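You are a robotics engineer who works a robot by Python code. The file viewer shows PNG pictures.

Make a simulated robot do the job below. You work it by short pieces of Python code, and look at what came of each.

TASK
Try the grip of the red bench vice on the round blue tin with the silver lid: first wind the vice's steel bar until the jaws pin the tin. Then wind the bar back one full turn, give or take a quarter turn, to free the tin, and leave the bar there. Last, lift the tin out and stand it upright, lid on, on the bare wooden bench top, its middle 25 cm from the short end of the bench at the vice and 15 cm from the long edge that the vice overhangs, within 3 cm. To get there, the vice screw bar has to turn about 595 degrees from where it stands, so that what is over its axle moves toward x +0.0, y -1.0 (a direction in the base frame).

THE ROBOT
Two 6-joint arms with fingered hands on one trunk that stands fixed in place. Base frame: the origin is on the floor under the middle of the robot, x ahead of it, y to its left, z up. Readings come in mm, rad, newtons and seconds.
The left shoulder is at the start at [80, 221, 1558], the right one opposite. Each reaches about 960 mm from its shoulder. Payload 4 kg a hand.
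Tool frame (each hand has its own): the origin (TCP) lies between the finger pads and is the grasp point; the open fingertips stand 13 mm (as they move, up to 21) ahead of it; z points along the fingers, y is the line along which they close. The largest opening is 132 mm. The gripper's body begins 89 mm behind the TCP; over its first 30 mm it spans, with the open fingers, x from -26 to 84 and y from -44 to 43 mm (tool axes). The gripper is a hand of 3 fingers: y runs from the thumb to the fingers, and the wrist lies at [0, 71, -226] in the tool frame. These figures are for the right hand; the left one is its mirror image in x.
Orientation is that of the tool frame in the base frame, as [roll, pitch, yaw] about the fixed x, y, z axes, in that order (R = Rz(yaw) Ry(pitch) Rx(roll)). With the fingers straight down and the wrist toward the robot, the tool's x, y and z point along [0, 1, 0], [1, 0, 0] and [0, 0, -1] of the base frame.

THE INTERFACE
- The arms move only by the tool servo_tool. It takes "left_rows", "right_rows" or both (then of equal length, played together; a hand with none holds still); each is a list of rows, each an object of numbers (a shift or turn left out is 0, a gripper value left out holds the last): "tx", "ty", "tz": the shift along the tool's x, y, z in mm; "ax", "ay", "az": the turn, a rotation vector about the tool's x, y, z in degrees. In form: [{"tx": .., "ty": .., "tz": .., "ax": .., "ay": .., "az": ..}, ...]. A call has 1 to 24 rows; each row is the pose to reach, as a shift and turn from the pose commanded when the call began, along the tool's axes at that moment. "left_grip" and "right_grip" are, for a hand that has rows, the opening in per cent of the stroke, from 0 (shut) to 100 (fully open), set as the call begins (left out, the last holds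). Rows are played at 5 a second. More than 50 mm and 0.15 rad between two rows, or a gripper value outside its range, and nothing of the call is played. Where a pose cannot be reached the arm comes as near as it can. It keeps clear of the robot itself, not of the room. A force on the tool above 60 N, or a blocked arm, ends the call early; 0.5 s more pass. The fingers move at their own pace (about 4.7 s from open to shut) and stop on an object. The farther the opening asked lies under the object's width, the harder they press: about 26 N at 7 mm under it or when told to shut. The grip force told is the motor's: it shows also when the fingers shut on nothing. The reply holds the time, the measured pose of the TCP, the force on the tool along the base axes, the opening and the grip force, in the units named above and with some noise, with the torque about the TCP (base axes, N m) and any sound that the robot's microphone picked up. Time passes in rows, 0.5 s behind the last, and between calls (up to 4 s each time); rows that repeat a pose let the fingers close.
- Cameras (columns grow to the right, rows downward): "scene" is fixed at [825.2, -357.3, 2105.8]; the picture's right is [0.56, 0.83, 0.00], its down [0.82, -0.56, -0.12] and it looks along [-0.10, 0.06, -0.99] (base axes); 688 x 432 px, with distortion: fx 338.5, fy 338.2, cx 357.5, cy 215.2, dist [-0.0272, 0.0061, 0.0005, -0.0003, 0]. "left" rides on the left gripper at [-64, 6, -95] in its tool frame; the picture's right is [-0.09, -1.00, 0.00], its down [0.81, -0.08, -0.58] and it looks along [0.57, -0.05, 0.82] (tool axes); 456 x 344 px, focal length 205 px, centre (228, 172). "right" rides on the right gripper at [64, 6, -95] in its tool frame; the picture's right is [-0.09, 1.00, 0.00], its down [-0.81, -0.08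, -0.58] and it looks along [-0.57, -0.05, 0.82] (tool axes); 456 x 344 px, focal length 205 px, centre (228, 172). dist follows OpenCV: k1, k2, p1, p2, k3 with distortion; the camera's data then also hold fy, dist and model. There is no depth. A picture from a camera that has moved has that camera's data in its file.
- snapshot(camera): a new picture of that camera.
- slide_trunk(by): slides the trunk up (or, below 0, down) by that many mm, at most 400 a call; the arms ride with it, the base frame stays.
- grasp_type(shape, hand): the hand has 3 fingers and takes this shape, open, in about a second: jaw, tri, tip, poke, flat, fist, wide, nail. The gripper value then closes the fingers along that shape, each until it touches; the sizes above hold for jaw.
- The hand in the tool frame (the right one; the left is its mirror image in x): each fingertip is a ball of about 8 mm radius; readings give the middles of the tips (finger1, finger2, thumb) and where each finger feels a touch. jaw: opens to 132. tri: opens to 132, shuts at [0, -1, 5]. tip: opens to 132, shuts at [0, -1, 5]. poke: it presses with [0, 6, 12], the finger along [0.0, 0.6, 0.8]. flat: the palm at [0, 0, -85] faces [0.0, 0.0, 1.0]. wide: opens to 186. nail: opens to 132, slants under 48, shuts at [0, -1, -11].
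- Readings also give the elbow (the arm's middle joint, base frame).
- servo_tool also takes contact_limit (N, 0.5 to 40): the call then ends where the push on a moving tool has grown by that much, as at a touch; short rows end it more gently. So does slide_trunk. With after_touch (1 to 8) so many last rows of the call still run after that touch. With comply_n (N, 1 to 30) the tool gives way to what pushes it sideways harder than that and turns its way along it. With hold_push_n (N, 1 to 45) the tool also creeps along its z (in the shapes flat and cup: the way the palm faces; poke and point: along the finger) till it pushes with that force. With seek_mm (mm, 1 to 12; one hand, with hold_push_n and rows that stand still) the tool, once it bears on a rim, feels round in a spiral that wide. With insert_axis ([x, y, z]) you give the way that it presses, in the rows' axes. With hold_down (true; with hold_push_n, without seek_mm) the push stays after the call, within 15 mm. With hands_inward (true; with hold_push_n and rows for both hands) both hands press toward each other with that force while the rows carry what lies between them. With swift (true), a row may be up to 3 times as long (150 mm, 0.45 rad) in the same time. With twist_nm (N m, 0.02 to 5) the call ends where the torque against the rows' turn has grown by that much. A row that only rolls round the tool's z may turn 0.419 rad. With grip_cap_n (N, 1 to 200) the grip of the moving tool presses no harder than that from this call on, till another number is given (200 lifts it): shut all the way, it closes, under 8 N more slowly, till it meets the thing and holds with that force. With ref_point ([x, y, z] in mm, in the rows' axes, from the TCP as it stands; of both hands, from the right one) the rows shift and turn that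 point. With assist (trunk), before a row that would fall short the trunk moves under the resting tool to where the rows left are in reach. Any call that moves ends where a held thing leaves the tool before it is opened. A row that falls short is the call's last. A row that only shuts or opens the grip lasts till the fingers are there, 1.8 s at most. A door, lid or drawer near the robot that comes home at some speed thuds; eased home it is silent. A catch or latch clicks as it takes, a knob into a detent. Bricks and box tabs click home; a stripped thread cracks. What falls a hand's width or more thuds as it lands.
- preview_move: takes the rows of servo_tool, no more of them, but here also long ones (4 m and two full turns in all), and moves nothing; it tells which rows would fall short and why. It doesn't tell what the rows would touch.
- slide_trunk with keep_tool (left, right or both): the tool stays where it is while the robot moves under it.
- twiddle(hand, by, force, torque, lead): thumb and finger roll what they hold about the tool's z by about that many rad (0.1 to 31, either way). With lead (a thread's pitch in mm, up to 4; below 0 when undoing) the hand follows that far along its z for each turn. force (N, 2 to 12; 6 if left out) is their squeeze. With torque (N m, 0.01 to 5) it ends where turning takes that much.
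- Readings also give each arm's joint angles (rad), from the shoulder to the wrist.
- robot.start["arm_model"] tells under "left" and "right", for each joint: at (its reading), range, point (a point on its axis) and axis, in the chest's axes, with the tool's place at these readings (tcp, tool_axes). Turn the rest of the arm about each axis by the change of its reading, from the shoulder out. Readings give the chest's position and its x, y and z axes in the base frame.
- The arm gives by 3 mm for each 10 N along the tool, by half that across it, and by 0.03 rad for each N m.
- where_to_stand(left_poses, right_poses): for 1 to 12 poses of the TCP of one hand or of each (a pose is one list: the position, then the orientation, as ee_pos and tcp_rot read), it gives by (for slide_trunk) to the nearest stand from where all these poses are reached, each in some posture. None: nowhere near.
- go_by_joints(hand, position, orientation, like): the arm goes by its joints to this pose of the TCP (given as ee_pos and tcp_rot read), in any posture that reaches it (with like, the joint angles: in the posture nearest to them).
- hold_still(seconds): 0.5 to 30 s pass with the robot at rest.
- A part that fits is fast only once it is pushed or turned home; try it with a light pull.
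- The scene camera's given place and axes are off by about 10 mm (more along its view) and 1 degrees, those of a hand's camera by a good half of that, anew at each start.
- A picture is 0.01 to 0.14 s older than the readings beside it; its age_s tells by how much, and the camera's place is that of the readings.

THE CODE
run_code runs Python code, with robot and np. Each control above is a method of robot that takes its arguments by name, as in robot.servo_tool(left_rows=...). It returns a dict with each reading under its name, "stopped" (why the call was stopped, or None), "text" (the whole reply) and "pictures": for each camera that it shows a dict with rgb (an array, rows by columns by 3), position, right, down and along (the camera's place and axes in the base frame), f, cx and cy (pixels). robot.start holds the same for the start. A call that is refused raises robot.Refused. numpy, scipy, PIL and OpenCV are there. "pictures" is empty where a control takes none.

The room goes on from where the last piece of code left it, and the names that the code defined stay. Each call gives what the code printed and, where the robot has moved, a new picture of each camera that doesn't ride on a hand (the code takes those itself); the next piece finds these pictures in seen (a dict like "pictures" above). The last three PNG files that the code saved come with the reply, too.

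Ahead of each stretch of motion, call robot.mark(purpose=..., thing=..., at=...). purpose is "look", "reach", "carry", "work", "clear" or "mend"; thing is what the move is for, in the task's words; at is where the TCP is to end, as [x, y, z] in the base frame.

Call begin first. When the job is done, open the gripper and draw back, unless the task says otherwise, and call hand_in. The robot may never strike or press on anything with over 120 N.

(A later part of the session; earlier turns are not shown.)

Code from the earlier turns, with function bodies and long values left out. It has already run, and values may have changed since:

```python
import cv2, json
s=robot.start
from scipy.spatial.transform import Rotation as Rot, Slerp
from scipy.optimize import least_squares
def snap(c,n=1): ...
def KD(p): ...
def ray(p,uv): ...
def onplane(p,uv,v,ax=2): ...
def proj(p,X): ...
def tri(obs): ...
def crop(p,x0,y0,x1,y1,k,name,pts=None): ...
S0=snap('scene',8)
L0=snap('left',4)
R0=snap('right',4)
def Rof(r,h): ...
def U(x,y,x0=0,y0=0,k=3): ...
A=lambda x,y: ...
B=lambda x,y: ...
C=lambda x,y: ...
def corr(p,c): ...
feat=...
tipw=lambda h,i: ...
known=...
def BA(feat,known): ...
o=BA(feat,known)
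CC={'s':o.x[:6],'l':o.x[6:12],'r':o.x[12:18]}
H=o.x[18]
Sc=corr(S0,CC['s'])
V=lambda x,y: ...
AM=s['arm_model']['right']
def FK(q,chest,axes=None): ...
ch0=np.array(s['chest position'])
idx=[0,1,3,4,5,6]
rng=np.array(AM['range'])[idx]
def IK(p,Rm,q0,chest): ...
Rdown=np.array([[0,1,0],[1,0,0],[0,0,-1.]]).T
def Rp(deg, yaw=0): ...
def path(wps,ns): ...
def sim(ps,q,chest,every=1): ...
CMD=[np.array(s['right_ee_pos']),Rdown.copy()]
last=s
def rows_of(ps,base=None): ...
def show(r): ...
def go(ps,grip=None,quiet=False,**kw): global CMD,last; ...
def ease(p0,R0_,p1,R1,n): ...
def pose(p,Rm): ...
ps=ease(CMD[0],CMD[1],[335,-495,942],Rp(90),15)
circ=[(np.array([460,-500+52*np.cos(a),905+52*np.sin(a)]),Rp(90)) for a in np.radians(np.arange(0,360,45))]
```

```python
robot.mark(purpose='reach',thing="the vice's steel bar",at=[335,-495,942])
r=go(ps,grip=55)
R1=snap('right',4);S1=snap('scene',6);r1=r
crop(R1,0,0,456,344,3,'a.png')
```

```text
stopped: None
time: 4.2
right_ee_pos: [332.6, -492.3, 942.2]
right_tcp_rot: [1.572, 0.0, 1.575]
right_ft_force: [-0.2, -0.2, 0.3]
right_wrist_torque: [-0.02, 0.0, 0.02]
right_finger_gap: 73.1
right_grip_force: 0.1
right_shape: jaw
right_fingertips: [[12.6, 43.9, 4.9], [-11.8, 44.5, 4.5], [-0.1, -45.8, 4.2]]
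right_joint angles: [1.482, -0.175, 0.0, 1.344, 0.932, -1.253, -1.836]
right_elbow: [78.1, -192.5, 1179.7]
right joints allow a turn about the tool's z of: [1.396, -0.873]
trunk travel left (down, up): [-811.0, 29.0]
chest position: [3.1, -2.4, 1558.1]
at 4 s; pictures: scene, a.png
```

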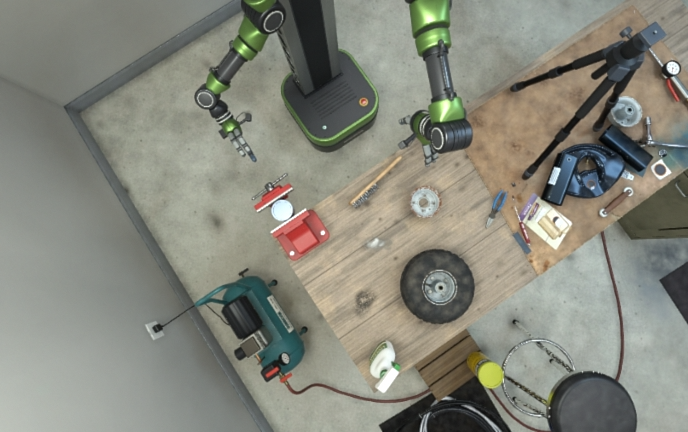

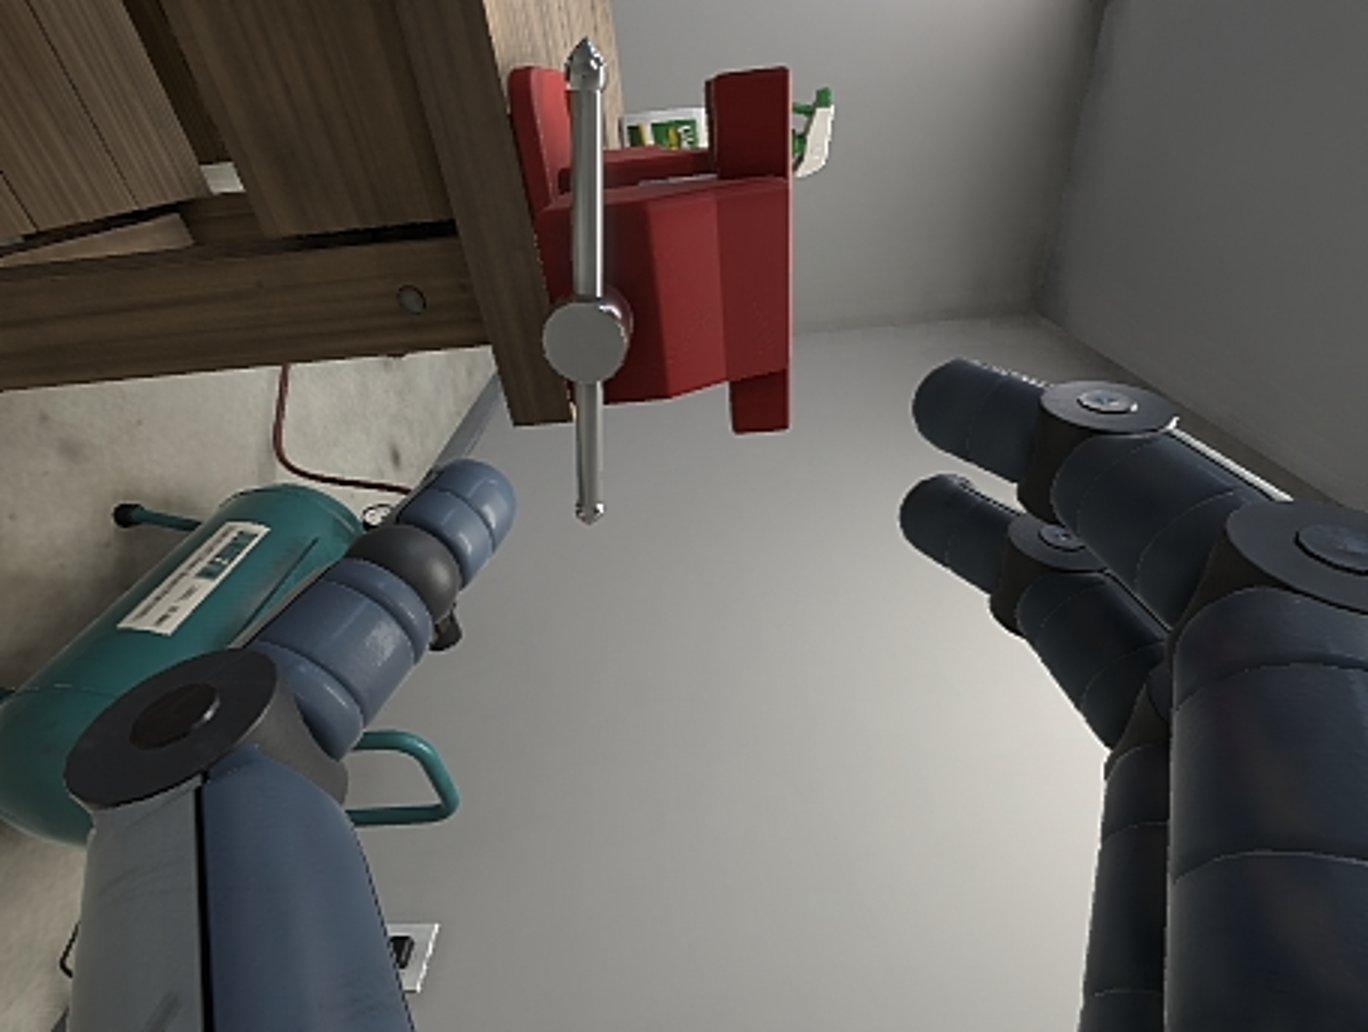

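```python
g=dict(R1);g['rgb']=(255*(R1['rgb']/255.)**.6).astype(np.uint8)
crop(g,150,0,300,185,6,'a.png')
Sc=corr(S1,CC['s'])
tips1=[np.array(r1['right_ee_pos'])+Rof(r1,'right')@np.array(t) for t in r1['right_fingertips']]
crop(S1,220,125,340,270,8,'b.png',proj(Sc,tips1))
crop(R1,100,90,400,230,4,'c.png',proj(R1,tips1))
print({k:v for k,v in R1.items() if k!='rgb'})
```

```text
{'position': array([ 237.5, -428.8,  947. ]), 'right': array([ 0.002, -0.093,  0.996]), 'down': array([-0.574, -0.816, -0.075]), 'along': array([ 0.819, -0.571, -0.055]), 'f': 205.0, 'cx': 228.0, 'cy': 172.0, 'age_s': 0.048}
at 4 s; pictures: a.png, b.png, c.png
```

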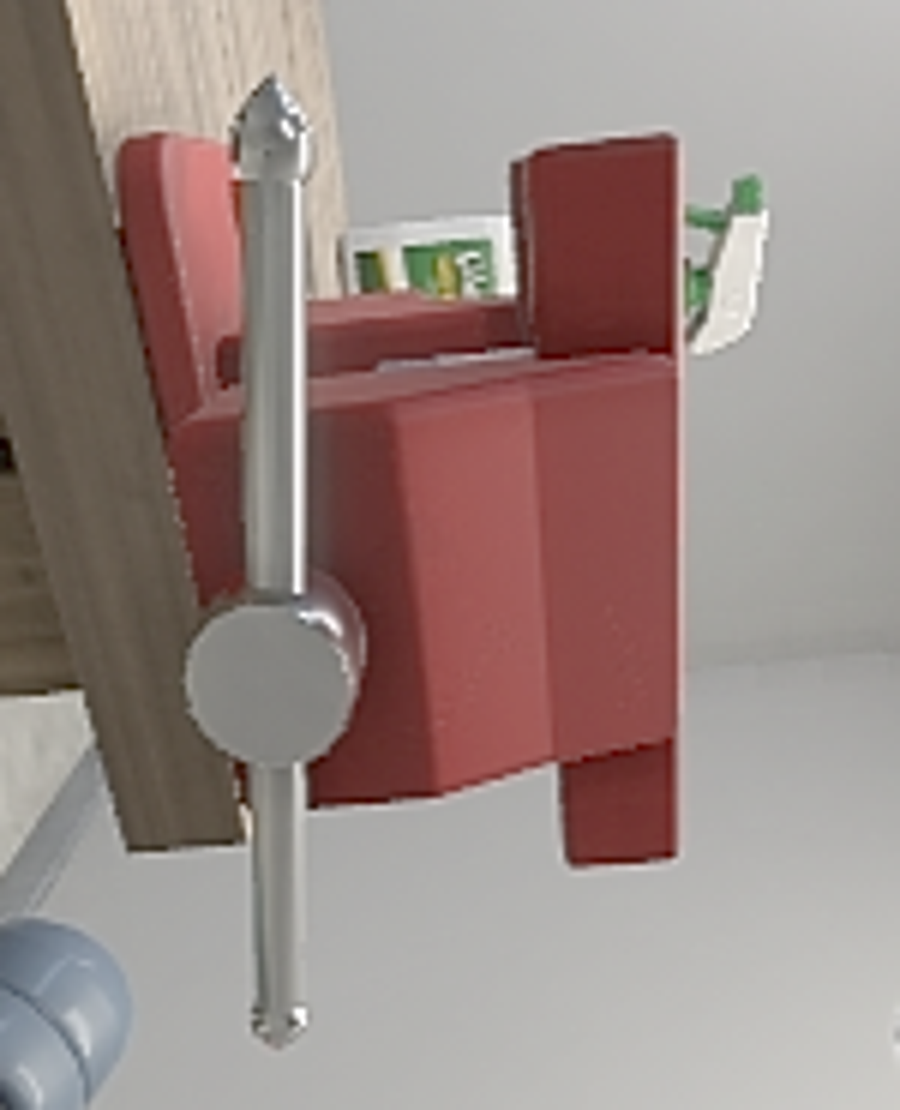

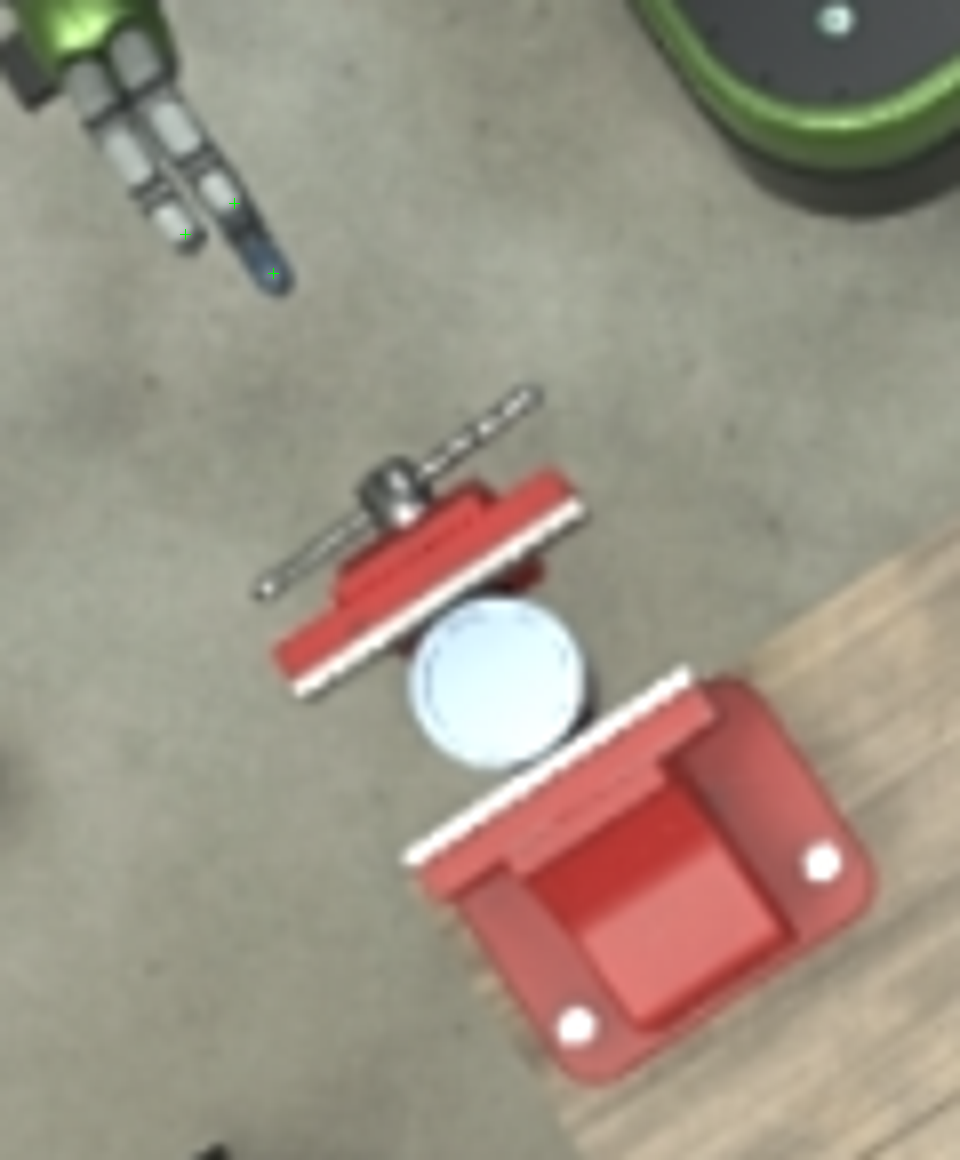

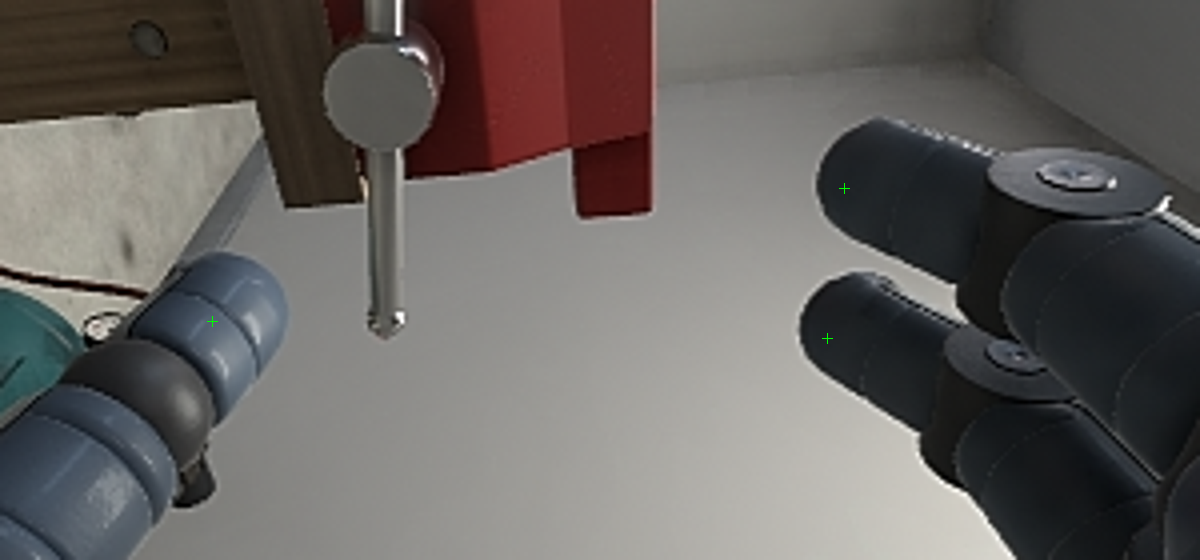

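```python
A1=lambda x,y:U(x,y,150,0,6);B1=lambda x,y:U(x,y,220,125,8);C1=lambda x,y:U(x,y,100,90,4)
def BA(feat,known):
    X0=[tri([(p,uv) for c,p,uv in f[2]])[0] for f in feat]
    def res(v):
        cc={'s':v[0:6],'l':v[6:12],'r':v[12:18]}; H=v[18]; r=[]; cache={}
        def cp(c,p):
            if id(p) not in cache: cache[id(p)]=corr(p,cc[c])
            return cache[id(p)]
        r+=list(v[0:3]/.7)+list(v[3:6]/[7,7,12])
        for o in (6,12): r+=list(v[o:o+3]/.4)+list(v[o+3:o+6]/4)
        for i,f in enumerate(feat):
            X=v[19+3*i:22+3*i]
            if f[0]=='b': r.append((X[2]-H-f[1])/2)
            if f[0]=='f': r.append((X[2]-f[1])/3)
            for c,p,uv in f[2]: r+=list((proj(cp(c,p),X)[0]-uv)/(.5 if c=='s' else .8))
        for X,c,p,uv in known: r+=list((proj(cp(c,p),X)[0]-uv)/(.6 if c=='s' else 1.2))
        return np.array(r)
    o=least_squares(res,np.r_[np.zeros(18),850,np.ravel(X0)],loss='soft_l1',x_scale='jac')
    cov=np.linalg.inv(o.jac.T@o.jac);o.sd=np.sqrt(np.diag(cov))
    print('cost',o.cost,'H',o.x[18],cov[18,18]**.5); print(o.x[:18].reshape(3,6))
    return o
known2=[(X,'s',p,uv) for X,p,uv in known]+[(tips1[1],'s',S1,B1(187,236)),(tips1[2],'s',S1,B1(275,277)),
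 (tips1[0],'r',R1,C1(880,178)),(tips1[1],'r',R1,C1(853,326)),(tips1[2],'r',R1,C1(228,310))]
names=['barL','barR','mjawTopL','mjawTopR','hubtop']
feat2=feat+[('x',0,[('s',S0,V(647,131)),('r',R1,A1(272,140))]),
('x',0,[('s',S0,V(187,470)),('r',R1,A1(279,1020))]),
('x',0,[('s',S0,V(686,256)),('r',R1,A1(678,133))]),
('x',0,[('s',S0,V(195,582)),('r',R1,A1(679,858))]),
('x',0,[('s',S0,V(385,263)),('r',R1,A1(358,680))]),
]
o=BA(feat2,known2)
for n,X,sd in zip(names,o.x[19:].reshape(-1,3)[-5:],o.sd[19:].reshape(-1,3)[-5:]): print(n,X,sd)
print(o.fun.round(1)[-40:])
CC={'s':o.x[:6],'l':o.x[6:12],'r':o.x[12:18]};H=o.x[18]
Sc=corr(S0,CC['s']);Rc=corr(R1,CC['r'])
Xs=o.x[19:].reshape(-1,3)[-5:]
zj=Xs[2:4,2].mean()
for n,uv in [('mj1',V(243,660)),('mj2',V(742,330)),('fj1',V(423,937)),('fj2',V(918,606)),('bodyL',V(548,280)),('bodyR',V(315,432))]: print(n,onplane(Sc,uv,zj),onplane(Sc,uv,zj-48))
for n,uv in [('edge1',B(700,468)),('edge2',B(1020,252)),('short1',C(800,225)),('short2',C(1222,862))]: print(n,onplane(Sc,uv,H))
print('corner',onplane(Rc,A1(244,843),602,0),onplane(Rc,A1(65,0),602,0))
print('hubface',[onplane(Rc,A1(*uv),Xs[4,0],0) for uv in [(272,686),(187,686),(358,680),(272,605),(272,767)]])
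for x in (470,480,490): print(x,[onplane(Rc,A1(*uv),x,0) for uv in [(398,410),(438,796),(170,440),(532,385),(553,762)]])
```

```text
cost 9.070268976379904 H 855.2132383210715 7.278501647768702
[[-1.049 -0.324 -0.093  2.53  -2.382 -3.626]
 [-0.591 -0.107  0.098 -5.236  1.984  1.075]
 [-0.092  0.025 -0.075 -3.261  1.183  2.285]]
barL [ 455.973 -424.533  914.942] [2.028 0.911 0.99 ]
barR [ 455.588 -574.821  888.443] [1.847 1.545 1.232]
mjawTopL [ 507.244 -428.755  979.603] [2.144 1.05  1.272]
mjawTopR [ 507.655 -571.089  980.522] [1.95  1.415 1.412]
hubtop [ 447.044 -500.126  916.979] [2.057 1.155 1.023]
[ 0.1 -0.2 -0.1  0.1 -0.  -0.  -0.2  0.  -0.  -0.1  0.3 -0.2  0.   0.2 -0.1  0.  -0.  -0.1 -0.9  0.2 -0.1 -0.3  0.   0.   0.9 -0.1  0.6  0.1  0.2  0.9 -0.1
 -0.1 -0.1 -0.4 -0.7 -0.5  0.4  0.7  0.2  0.2]
mj1 [ 530.158 -571.512  980.062] [ 517.629 -580.75   932.062]
mj2 [ 530.28  -428.026  980.062] [ 517.756 -431.167  932.062]
fj1 [ 610.761 -571.417  980.062] [ 601.657 -580.651  932.062]
fj2 [ 610.558 -429.523  980.062] [ 601.445 -432.727  932.062]
bodyL [ 493.471 -460.359  980.062] [ 479.383 -464.874  932.062]
bodyR [ 493.076 -527.306  980.062] [ 478.972 -534.665  932.062]
edge1 [ 602.6   -405.98   855.213]
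edge2 [600.188 -40.839 855.213]
short1 [ 730.635 -600.636  855.213]
short2 [1277.198 -597.369  855.213]
corner [ 602.   -602.25  852.56] [ 602.    -390.691  853.644]
hubface [array([ 447.044, -500.094,  902.072]), array([ 447.044, -498.764,  887.443]), array([ 447.044, -500.396,  917.02 ]), array([ 447.044, -486.542,  904.6  ]), array([ 447.044, -514.735,  899.341])]
470 [array([ 470.   , -462.622,  927.546]), array([ 470.   , -533.159,  926.78 ]), array([ 470.   , -463.66 ,  887.986]), array([ 470.   , -460.922,  950.387]), array([ 470.   , -527.995,  950.328])]
480 [array([ 480.   , -463.999,  926.855]), array([ 480.   , -537.586,  926.056]), array([ 480.   , -465.082,  885.584]), array([ 480.   , -462.226,  950.683]), array([ 480.   , -532.198,  950.622])]
490 [array([ 490.   , -465.376,  926.164]), array([ 490.   , -542.013,  925.331]), array([ 490.   , -466.504,  883.182]), array([ 490.   , -463.53 ,  950.979]), array([ 490.   , -536.402,  950.915])]
at 4 s; pictures: none, as the robot has not moved
```

```python
robot.mark(purpose='reach',thing="the vice's steel bar",at=[415,-449,868])
r=robot.slide_trunk(by=-74);show(r);print(r['left_ee_pos'])
CMD[0]=CMD[0]+[0,0,-74]
r=go(ease(CMD[0],CMD[1],[415,-449,868],Rp(90),11),grip=0)
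R2=snap('right',4);S2=snap('scene',6);r2=r
g=dict(R2);g['rgb']=(255*(R2['rgb']/255.)**.7).astype(np.uint8)
crop(g,0,0,456,344,3,'a.png',proj(corr(R2,CC['r']),Xs))
crop(S2,220,125,340,270,8,'b.png')
```

```text
stopped: None
time: 5.6
right_ee_pos: [331.4, -492.8, 868.5]
right_tcp_rot: [1.573, 0.001, 1.574]
right_ft_force: [0.4, -0.1, -0.9]
right_wrist_torque: [0.03, 0.01, 0.01]
right_finger_gap: 73.1
right_grip_force: 0.0
right_shape: jaw
right_fingertips: [[12.6, 43.9, 4.9], [-11.8, 44.5, 4.5], [-0.1, -45.8, 4.2]]
right_joint angles: [1.482, -0.176, 0.0, 1.349, 0.932, -1.253, -1.834]
right_elbow: [74.9, -191.9, 1107.7]
trunk travel left (down, up): [-737.0, 103.0]
chest position: [4.0, -2.5, 1483.7]
[655.6, -35.6, 1057.4]
stopped: None
time: 8.3
right_ee_pos: [412.0, -446.2, 867.8]
right_tcp_rot: [1.573, 0.001, 1.572]
right_ft_force: [0.8, -0.4, 0.1]
right_wrist_torque: [-0.03, -0.03, 0.03]
right_finger_gap: 0.3
right_grip_force: 19.1
right_shape: jaw
right_fingertips: [[11.9, 6.3, 4.6], [-12.7, 6.6, 4.9], [0.0, -4.4, 3.7]]
right_joint angles: [1.138, -0.237, 0.0, 1.403, 0.983, -0.99, -1.639]
right_elbow: [57.1, -175.6, 1109.8]
right joints allow a turn about the tool's z of: [2.094, -0.698]
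trunk travel left (down, up): [-737.0, 103.0]
chest position: [3.7, -2.2, 1483.8]
at 8 s; pictures: scene, a.png, b.png
```

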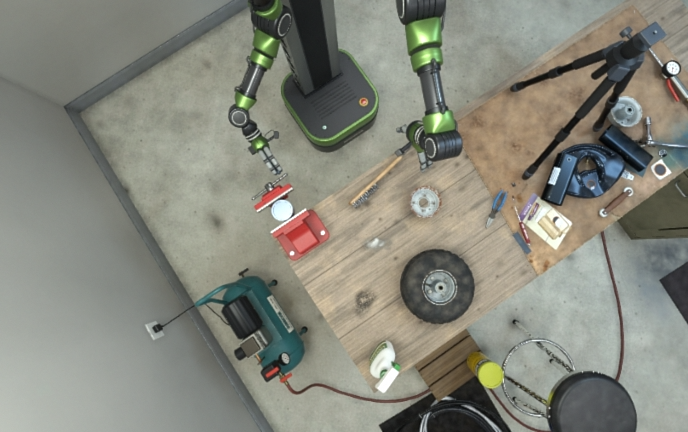

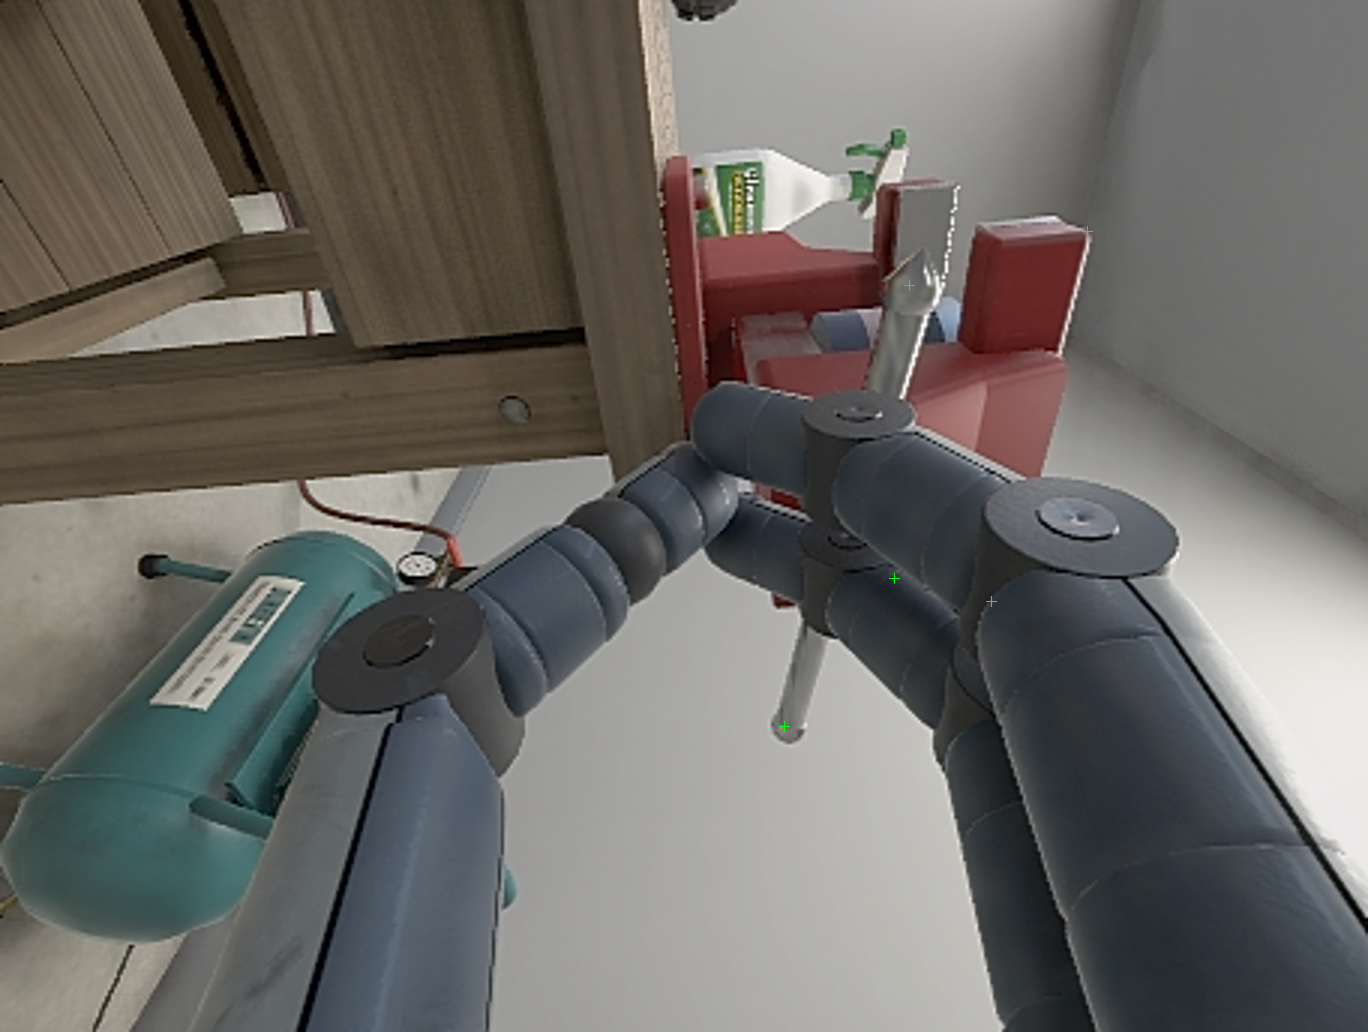

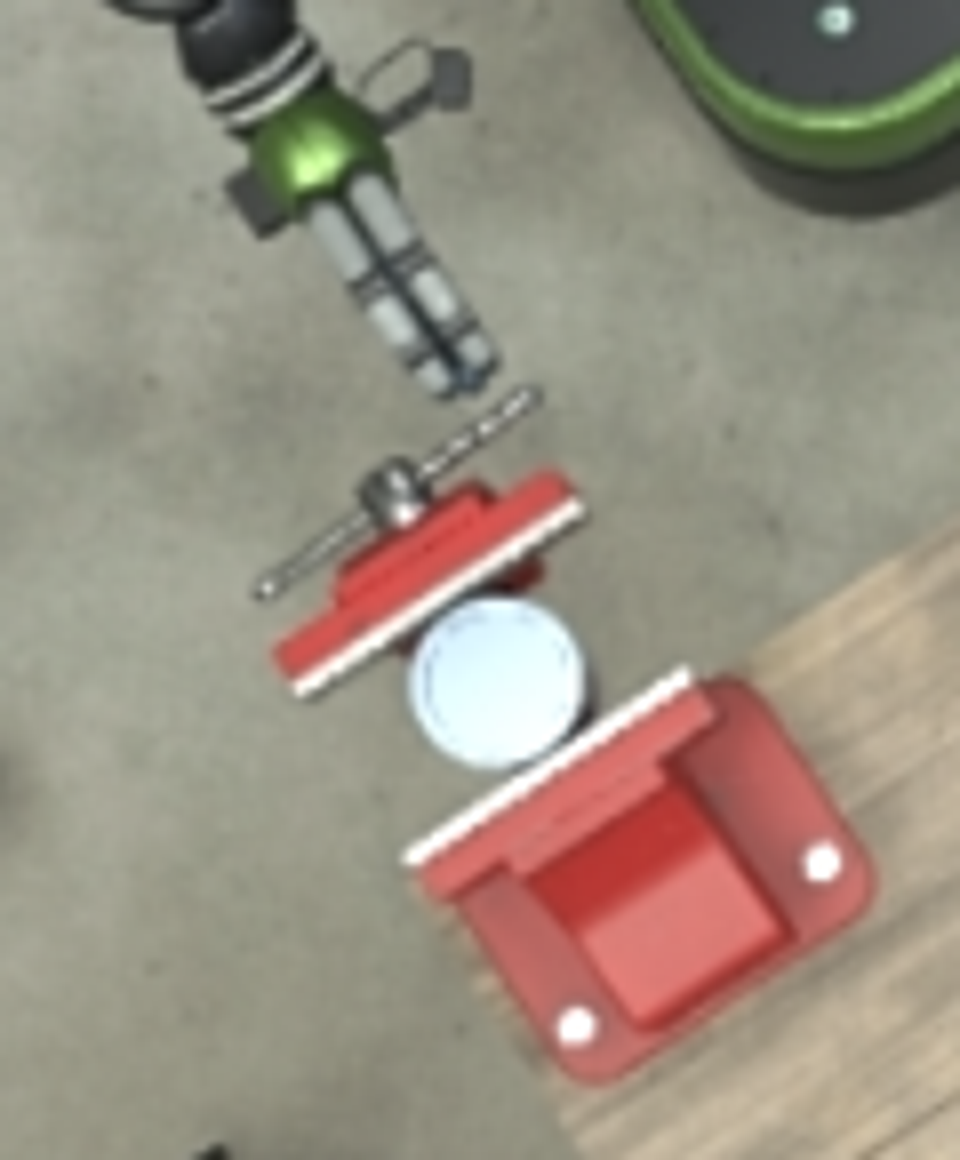

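```python
Rc2=corr(R2,CC['r']);tcp=np.array(r2['right_ee_pos'])
for n,uv,tx in [('f1 dip',U(858,412),22),('f1 pip',U(1078,517),23),('f2 dip',U(845,540),-2),('th dip',U(615,555),0),('th pip',U(397,640),11),('f1tip',U(738,425),12)]:
    print(n,Rp(90).T@(onplane(Rc2,uv,tcp[1]+tx,1)-tcp))
crop(g,210,40,370,140,8,'a.png')
A2=lambda x,y:U(x,y,210,40,8)
for uv in [U(812,318),U(862,312),U(957,302),U(935,310)]: print(onplane(Rc2,uv,582,0))
for uv in [A1(378,367),A1(437,360),A1(535,352)]: print(onplane(Rc,uv,574,0))
print(tri([(Rc2,U(913,287)),(Rc,A1(272,140))]),tri([(Rc2,U(788,726)),(Rc,A1(279,1020))]))
print('body corner',tri([(Rc2,U(757,366)),(Rc,A1(170,436))]),'slant top',tri([(Rc2,U(990,388)),(Rc,A1(532,390))]))
```

```text
f1 dip [ 22.     23.001 -14.889]
f1 pip [ 23.     37.989 -43.66 ]
f2 dip [ -2.     22.999 -12.859]
th dip [  0.    -14.653 -15.16 ]
th pip [ 11.    -36.213 -42.575]
f1tip [12.     7.117  3.869]
[ 582.    -470.565  915.895]
[ 582.    -469.915  936.91 ]
[ 582.    -469.285  976.261]
[ 582.    -471.831  967.55 ]
[ 574.    -467.231  916.724]
[ 574.    -467.048  931.057]
[ 574.    -467.509  954.627]
(array([ 454.477, -424.517,  915.192]), [0.1, 0.1]) (array([ 454.674, -573.998,  889.083]), [0.4, 0.4])
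body corner (array([ 506.259, -464.062,  882.861]), [5.1, 5.1]) slant top (array([ 484.958, -463.731,  950.733]), [0.1, 0.1])
at 8 s; pictures: a.png
```

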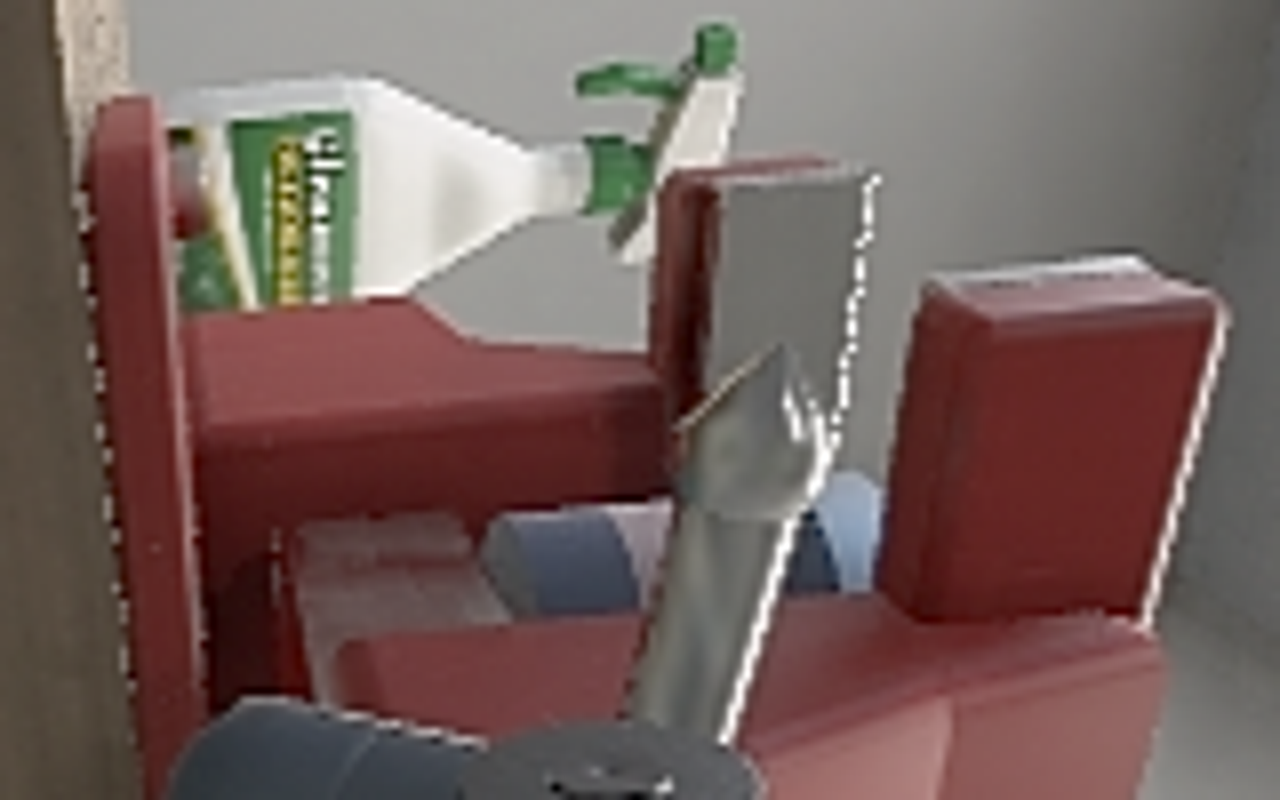

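```python
CMD[0]=np.array([412.0,-446.3,868.0])
AX=np.array([-499.5,902.0]);RC=60.;PITCH=4.0;XB0=455.0
def xbar(b): return XB0+PITCH*(b-10)/360
def cpose(a,b): return (np.array([xbar(b)+4,AX[0]+RC*np.cos(np.radians(a)),AX[1]-1+RC*np.sin(np.radians(a))]),Rp(90))
fp=np.vstack([np.linspace(a,b,14) for a,b in [([12,6.5,4.6],[12,23,-14]),([-12.4,6.5,4.6],[-12.4,23,-14]),([0,-4.4,3.7],[0,-17,-15])]])
def bar_from_hand(p,a,sgn,xb):
    W=p+fp@Rp(90).T-np.array([xb,*AX])
    for d in np.arange(70,0,-.25):
        b=np.radians(a+sgn*d);u=np.array([0,np.cos(b),np.sin(b)])
        t=np.clip(W@u,0,78);D=np.linalg.norm(W-np.outer(t,u),axis=1)
        if D.min()<13: return a+sgn*d,t[D.argmin()]
for a in range(-30,330,30): print(a,np.round(bar_from_hand(cpose(a,10)[0],a,1,XB0),1),np.round(bar_from_hand(cpose(a,10)[0],a,-1,XB0),1))
a0=-33
p0=cpose(a0,10)[0]
robot.mark(purpose='reach',thing="the vice's steel bar",at=p0.tolist())
r=go(ease(CMD[0],CMD[1],p0,Rp(90),6))
if not r['stopped'] and np.linalg.norm(r['right_ft_force'])<4:
    angs=a0+np.cumsum([4,6,8,10]+[12]*19+[7])
    ps=[cpose(a,a+28) for a in angs]
    robot.mark(purpose='work',thing="wind the vice's steel bar until the jaws pin the tin",at=ps[-1][0].tolist())
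    r=go(ps);acur=angs[-1];print(acur)
def look():
    global Rn,Sn
    Rn=snap('right',4);Sn=snap('scene',8)
    g=dict(Rn);g['rgb']=(255*(Rn['rgb']/255.)**.7).astype(np.uint8)
    crop(g,0,0,456,344,3,'a.png');crop(Sn,240,165,310,235,14,'b.png')
    return Rn,Sn
R3,S3=look();r3=r
```

```text
-30 [ 0.5 39.5] [-50.2  67.1]
0 [34.2 50.3] [-24.5  60.9]
30 [61.2 61.3] [ 4.2 52.9]
60 [85.8 67.5] [37.5 46.2]
90 [110.   69.4] [70.2 69.3]
120 [142.5  46.2] [94.5 67.6]
150 [175.8  52.9] [119.   61.5]
180 [204.5  60.9] [146.   50.7]
210 [230.2  67.1] [179.5  39.9]
240 [262.8  42.1] [205.8  51.8]
270 [301.5  41.9] [238.  42.]
300 [334.   51.4] [276.8  41.9]
stopped: None
time: 10.3
right_ee_pos: [457.1, -448.1, 867.9]
right_tcp_rot: [1.575, 0.001, 1.573]
right_ft_force: [1.0, 0.2, -0.2]
right_wrist_torque: [0.0, -0.01, -0.01]
right_finger_gap: 0.3
right_grip_force: 2.6
right_shape: jaw
right_fingertips: [[12.0, 4.6, 4.3], [-11.6, 4.8, 5.2], [-0.1, -4.0, 3.3]]
right_joint angles: [0.986, -0.173, 0.0, 1.344, 0.981, -0.878, -1.538]
right_elbow: [63.2, -198.8, 1106.6]
right joints allow a turn about the tool's z of: [1.92, -0.698]
trunk travel left (down, up): [-737.0, 103.0]
chest position: [3.9, -2.3, 1483.8]
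stopped: None
time: 15.7
right_ee_pos: [463.0, -538.9, 853.9]
right_tcp_rot: [1.573, 0.0, 1.573]
right_ft_force: [1.7, -1.2, 1.1]
right_wrist_torque: [-0.01, 0.02, -0.07]
right_finger_gap: 0.3
right_grip_force: 26.0
right_shape: jaw
right_fingertips: [[12.0, 4.2, 3.5], [-11.9, 2.1, 3.5], [0.9, 2.5, -1.0]]
right_joint angles: [1.121, 0.063, 0.0, 1.052, 1.012, -0.951, -1.677]
right_elbow: [108.5, -275.0, 1113.2]
right joints allow a turn about the tool's z of: [1.047, -0.698]
trunk travel left (down, up): [-737.0, 103.0]
chest position: [5.0, -1.9, 1482.7]
230
at 16 s; pictures: scene, a.png, b.png
```

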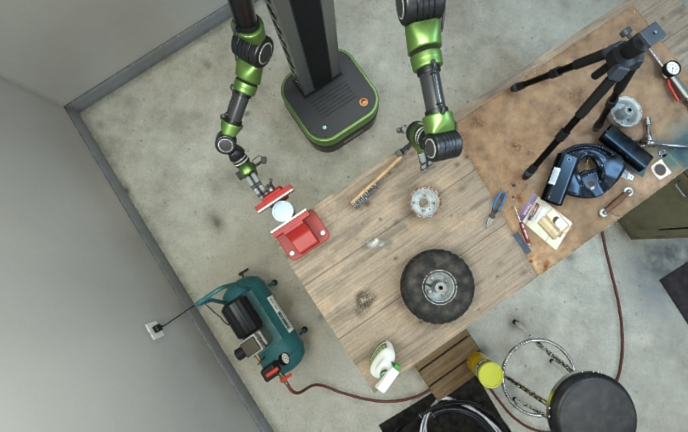

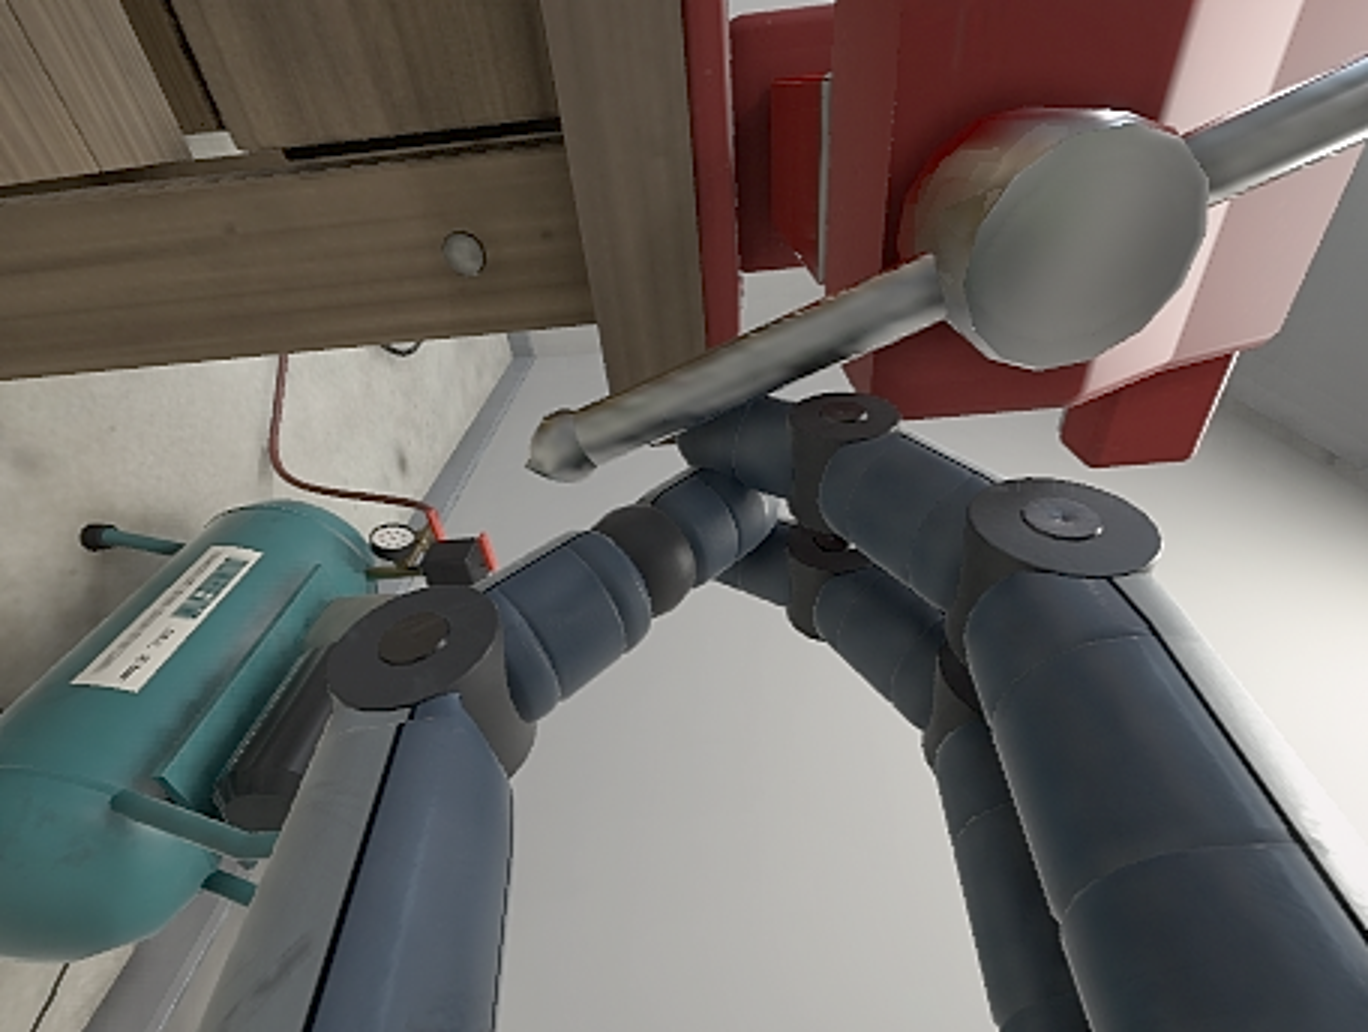

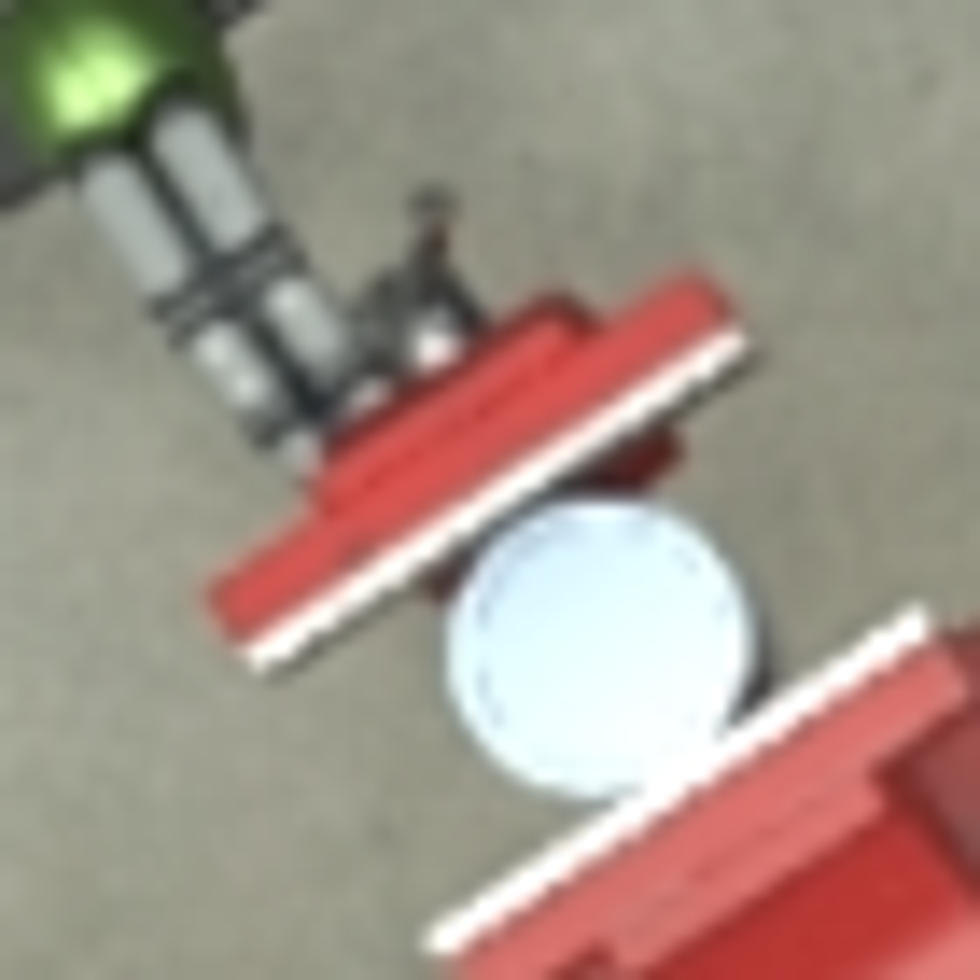

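```python
Rc3=corr(R3,CC['r'])
def barang(Rc_,uvs,xb):
    P_=[onplane(Rc_,uv,xb,0) for uv in uvs]
    return [(p.round(1),round(np.degrees(np.arctan2(p[2]-AX[1],p[1]-AX[0]))%360,1),round(np.hypot(p[2]-AX[1],p[1]-AX[0]),1)) for p in P_]
for xb in (457,459,461): print(xb,barang(Rc3,[U(565,444),U(935,288),U(1360,92)],xb))
for x in (446,448,450): print(barang(Rc3,[U(1090,245),U(967,290),U(1208,200)],x))
def prof(S,y,z,xs):
    uv=proj(corr(S,CC['s']),[[x,y,z] for x in xs]).astype(np.float32)
    return cv2.remap(S['rgb'].astype(np.float32),uv[None,:,0],uv[None,:,1],cv2.INTER_CUBIC)[0]
def jawx(S):
    out=[]
    for xs in (np.arange(515,550,.25),np.arange(600,625,.25)):
        pr=np.mean([prof(S,y,980,xs).sum(1) for y in list(range(-565,-540))+list(range(-460,-435))],0)
        w=np.clip(pr-(pr.max()-120),0,None);out.append((w*xs).sum()/w.sum())
    return np.round(out,2)
print(jawx(S0),jawx(S2),jawx(S3))
```

```text
457 [(array([ 457. , -523.3,  832.4]), np.float64(251.1), np.float64(73.6)), (array([ 457. , -504. ,  888.2]), np.float64(252.2), np.float64(14.5)), (array([ 457. , -485.8,  934.5]), np.float64(67.2), np.float64(35.2))]
459 [(array([ 459. , -524.3,  831.9]), np.float64(250.5), np.float64(74.4)), (array([ 459. , -504.5,  888.9]), np.float64(249.0), np.float64(14.0)), (array([ 459. , -486. ,  936.3]), np.float64(68.5), np.float64(36.8))]
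461 [(array([ 461. , -525.4,  831.3]), np.float64(249.9), np.float64(75.3)), (array([ 461. , -505.1,  889.6]), np.float64(245.6), np.float64(13.6)), (array([ 461. , -486.2,  938.1]), np.float64(69.8), np.float64(38.4))]
[(array([ 446. , -497.4,  901.4]), np.float64(343.2), np.float64(2.2)), (array([ 446. , -501.3,  888. ]), np.float64(262.6), np.float64(14.1)), (array([ 446. , -493.8,  913.1]), np.float64(62.8), np.float64(12.5))]
[(array([ 448. , -497.9,  902.5]), np.float64(19.2), np.float64(1.7)), (array([ 448. , -501.9,  888.9]), np.float64(259.6), np.float64(13.3)), (array([ 448. , -494.2,  914.6]), np.float64(67.2), np.float64(13.7))]
[(array([ 450. , -498.4,  903.7]), np.float64(58.1), np.float64(2.0)), (array([ 450. , -502.5,  889.7]), np.float64(256.3), np.float64(12.7)), (array([ 450. , -494.6,  916.1]), np.float64(70.8), np.float64(14.9))]
[527.45 613.98] [527.44 613.99] [531.47 613.99]
at 16 s; pictures: none, as the robot has not moved
```

```python
PITCH=6.0
angs=acur+np.cumsum([6,11]+[14]*19+[11,7,4])
ps=[cpose(a,a+24) for a in angs]
robot.mark(purpose='work',thing="wind the vice's steel bar until the jaws pin the tin",at=cpose(590,605)[0].tolist())
r=go(ps);acur=angs[-1];print(acur,ps[-1][0])
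R4,S4=look();r4=r;print(jawx(S4))
```

```text
stopped: None
time: 21.2
right_ee_pos: [467.3, -558.4, 906.7]
right_tcp_rot: [1.575, 0.001, 1.575]
right_ft_force: [-3.7, 0.3, 1.6]
right_wrist_torque: [0.0, 0.06, -0.04]
right_finger_gap: 0.3
right_grip_force: 3.7
right_shape: jaw
right_fingertips: [[12.0, 4.2, 3.5], [-11.9, 5.1, 4.0], [-0.1, 1.9, -1.3]]
right_joint angles: [1.127, 0.045, 0.0, 1.243, 0.92, -1.056, -1.513]
right_elbow: [105.8, -270.1, 1111.2]
right joints allow a turn about the tool's z of: [1.396, -0.873]
trunk travel left (down, up): [-737.0, 103.0]
chest position: [3.6, -2.5, 1483.6]
535 [ 468.15  -559.272  906.229]
[536.51 613.97]
at 22 s; pictures: scene, a.png, b.png
```

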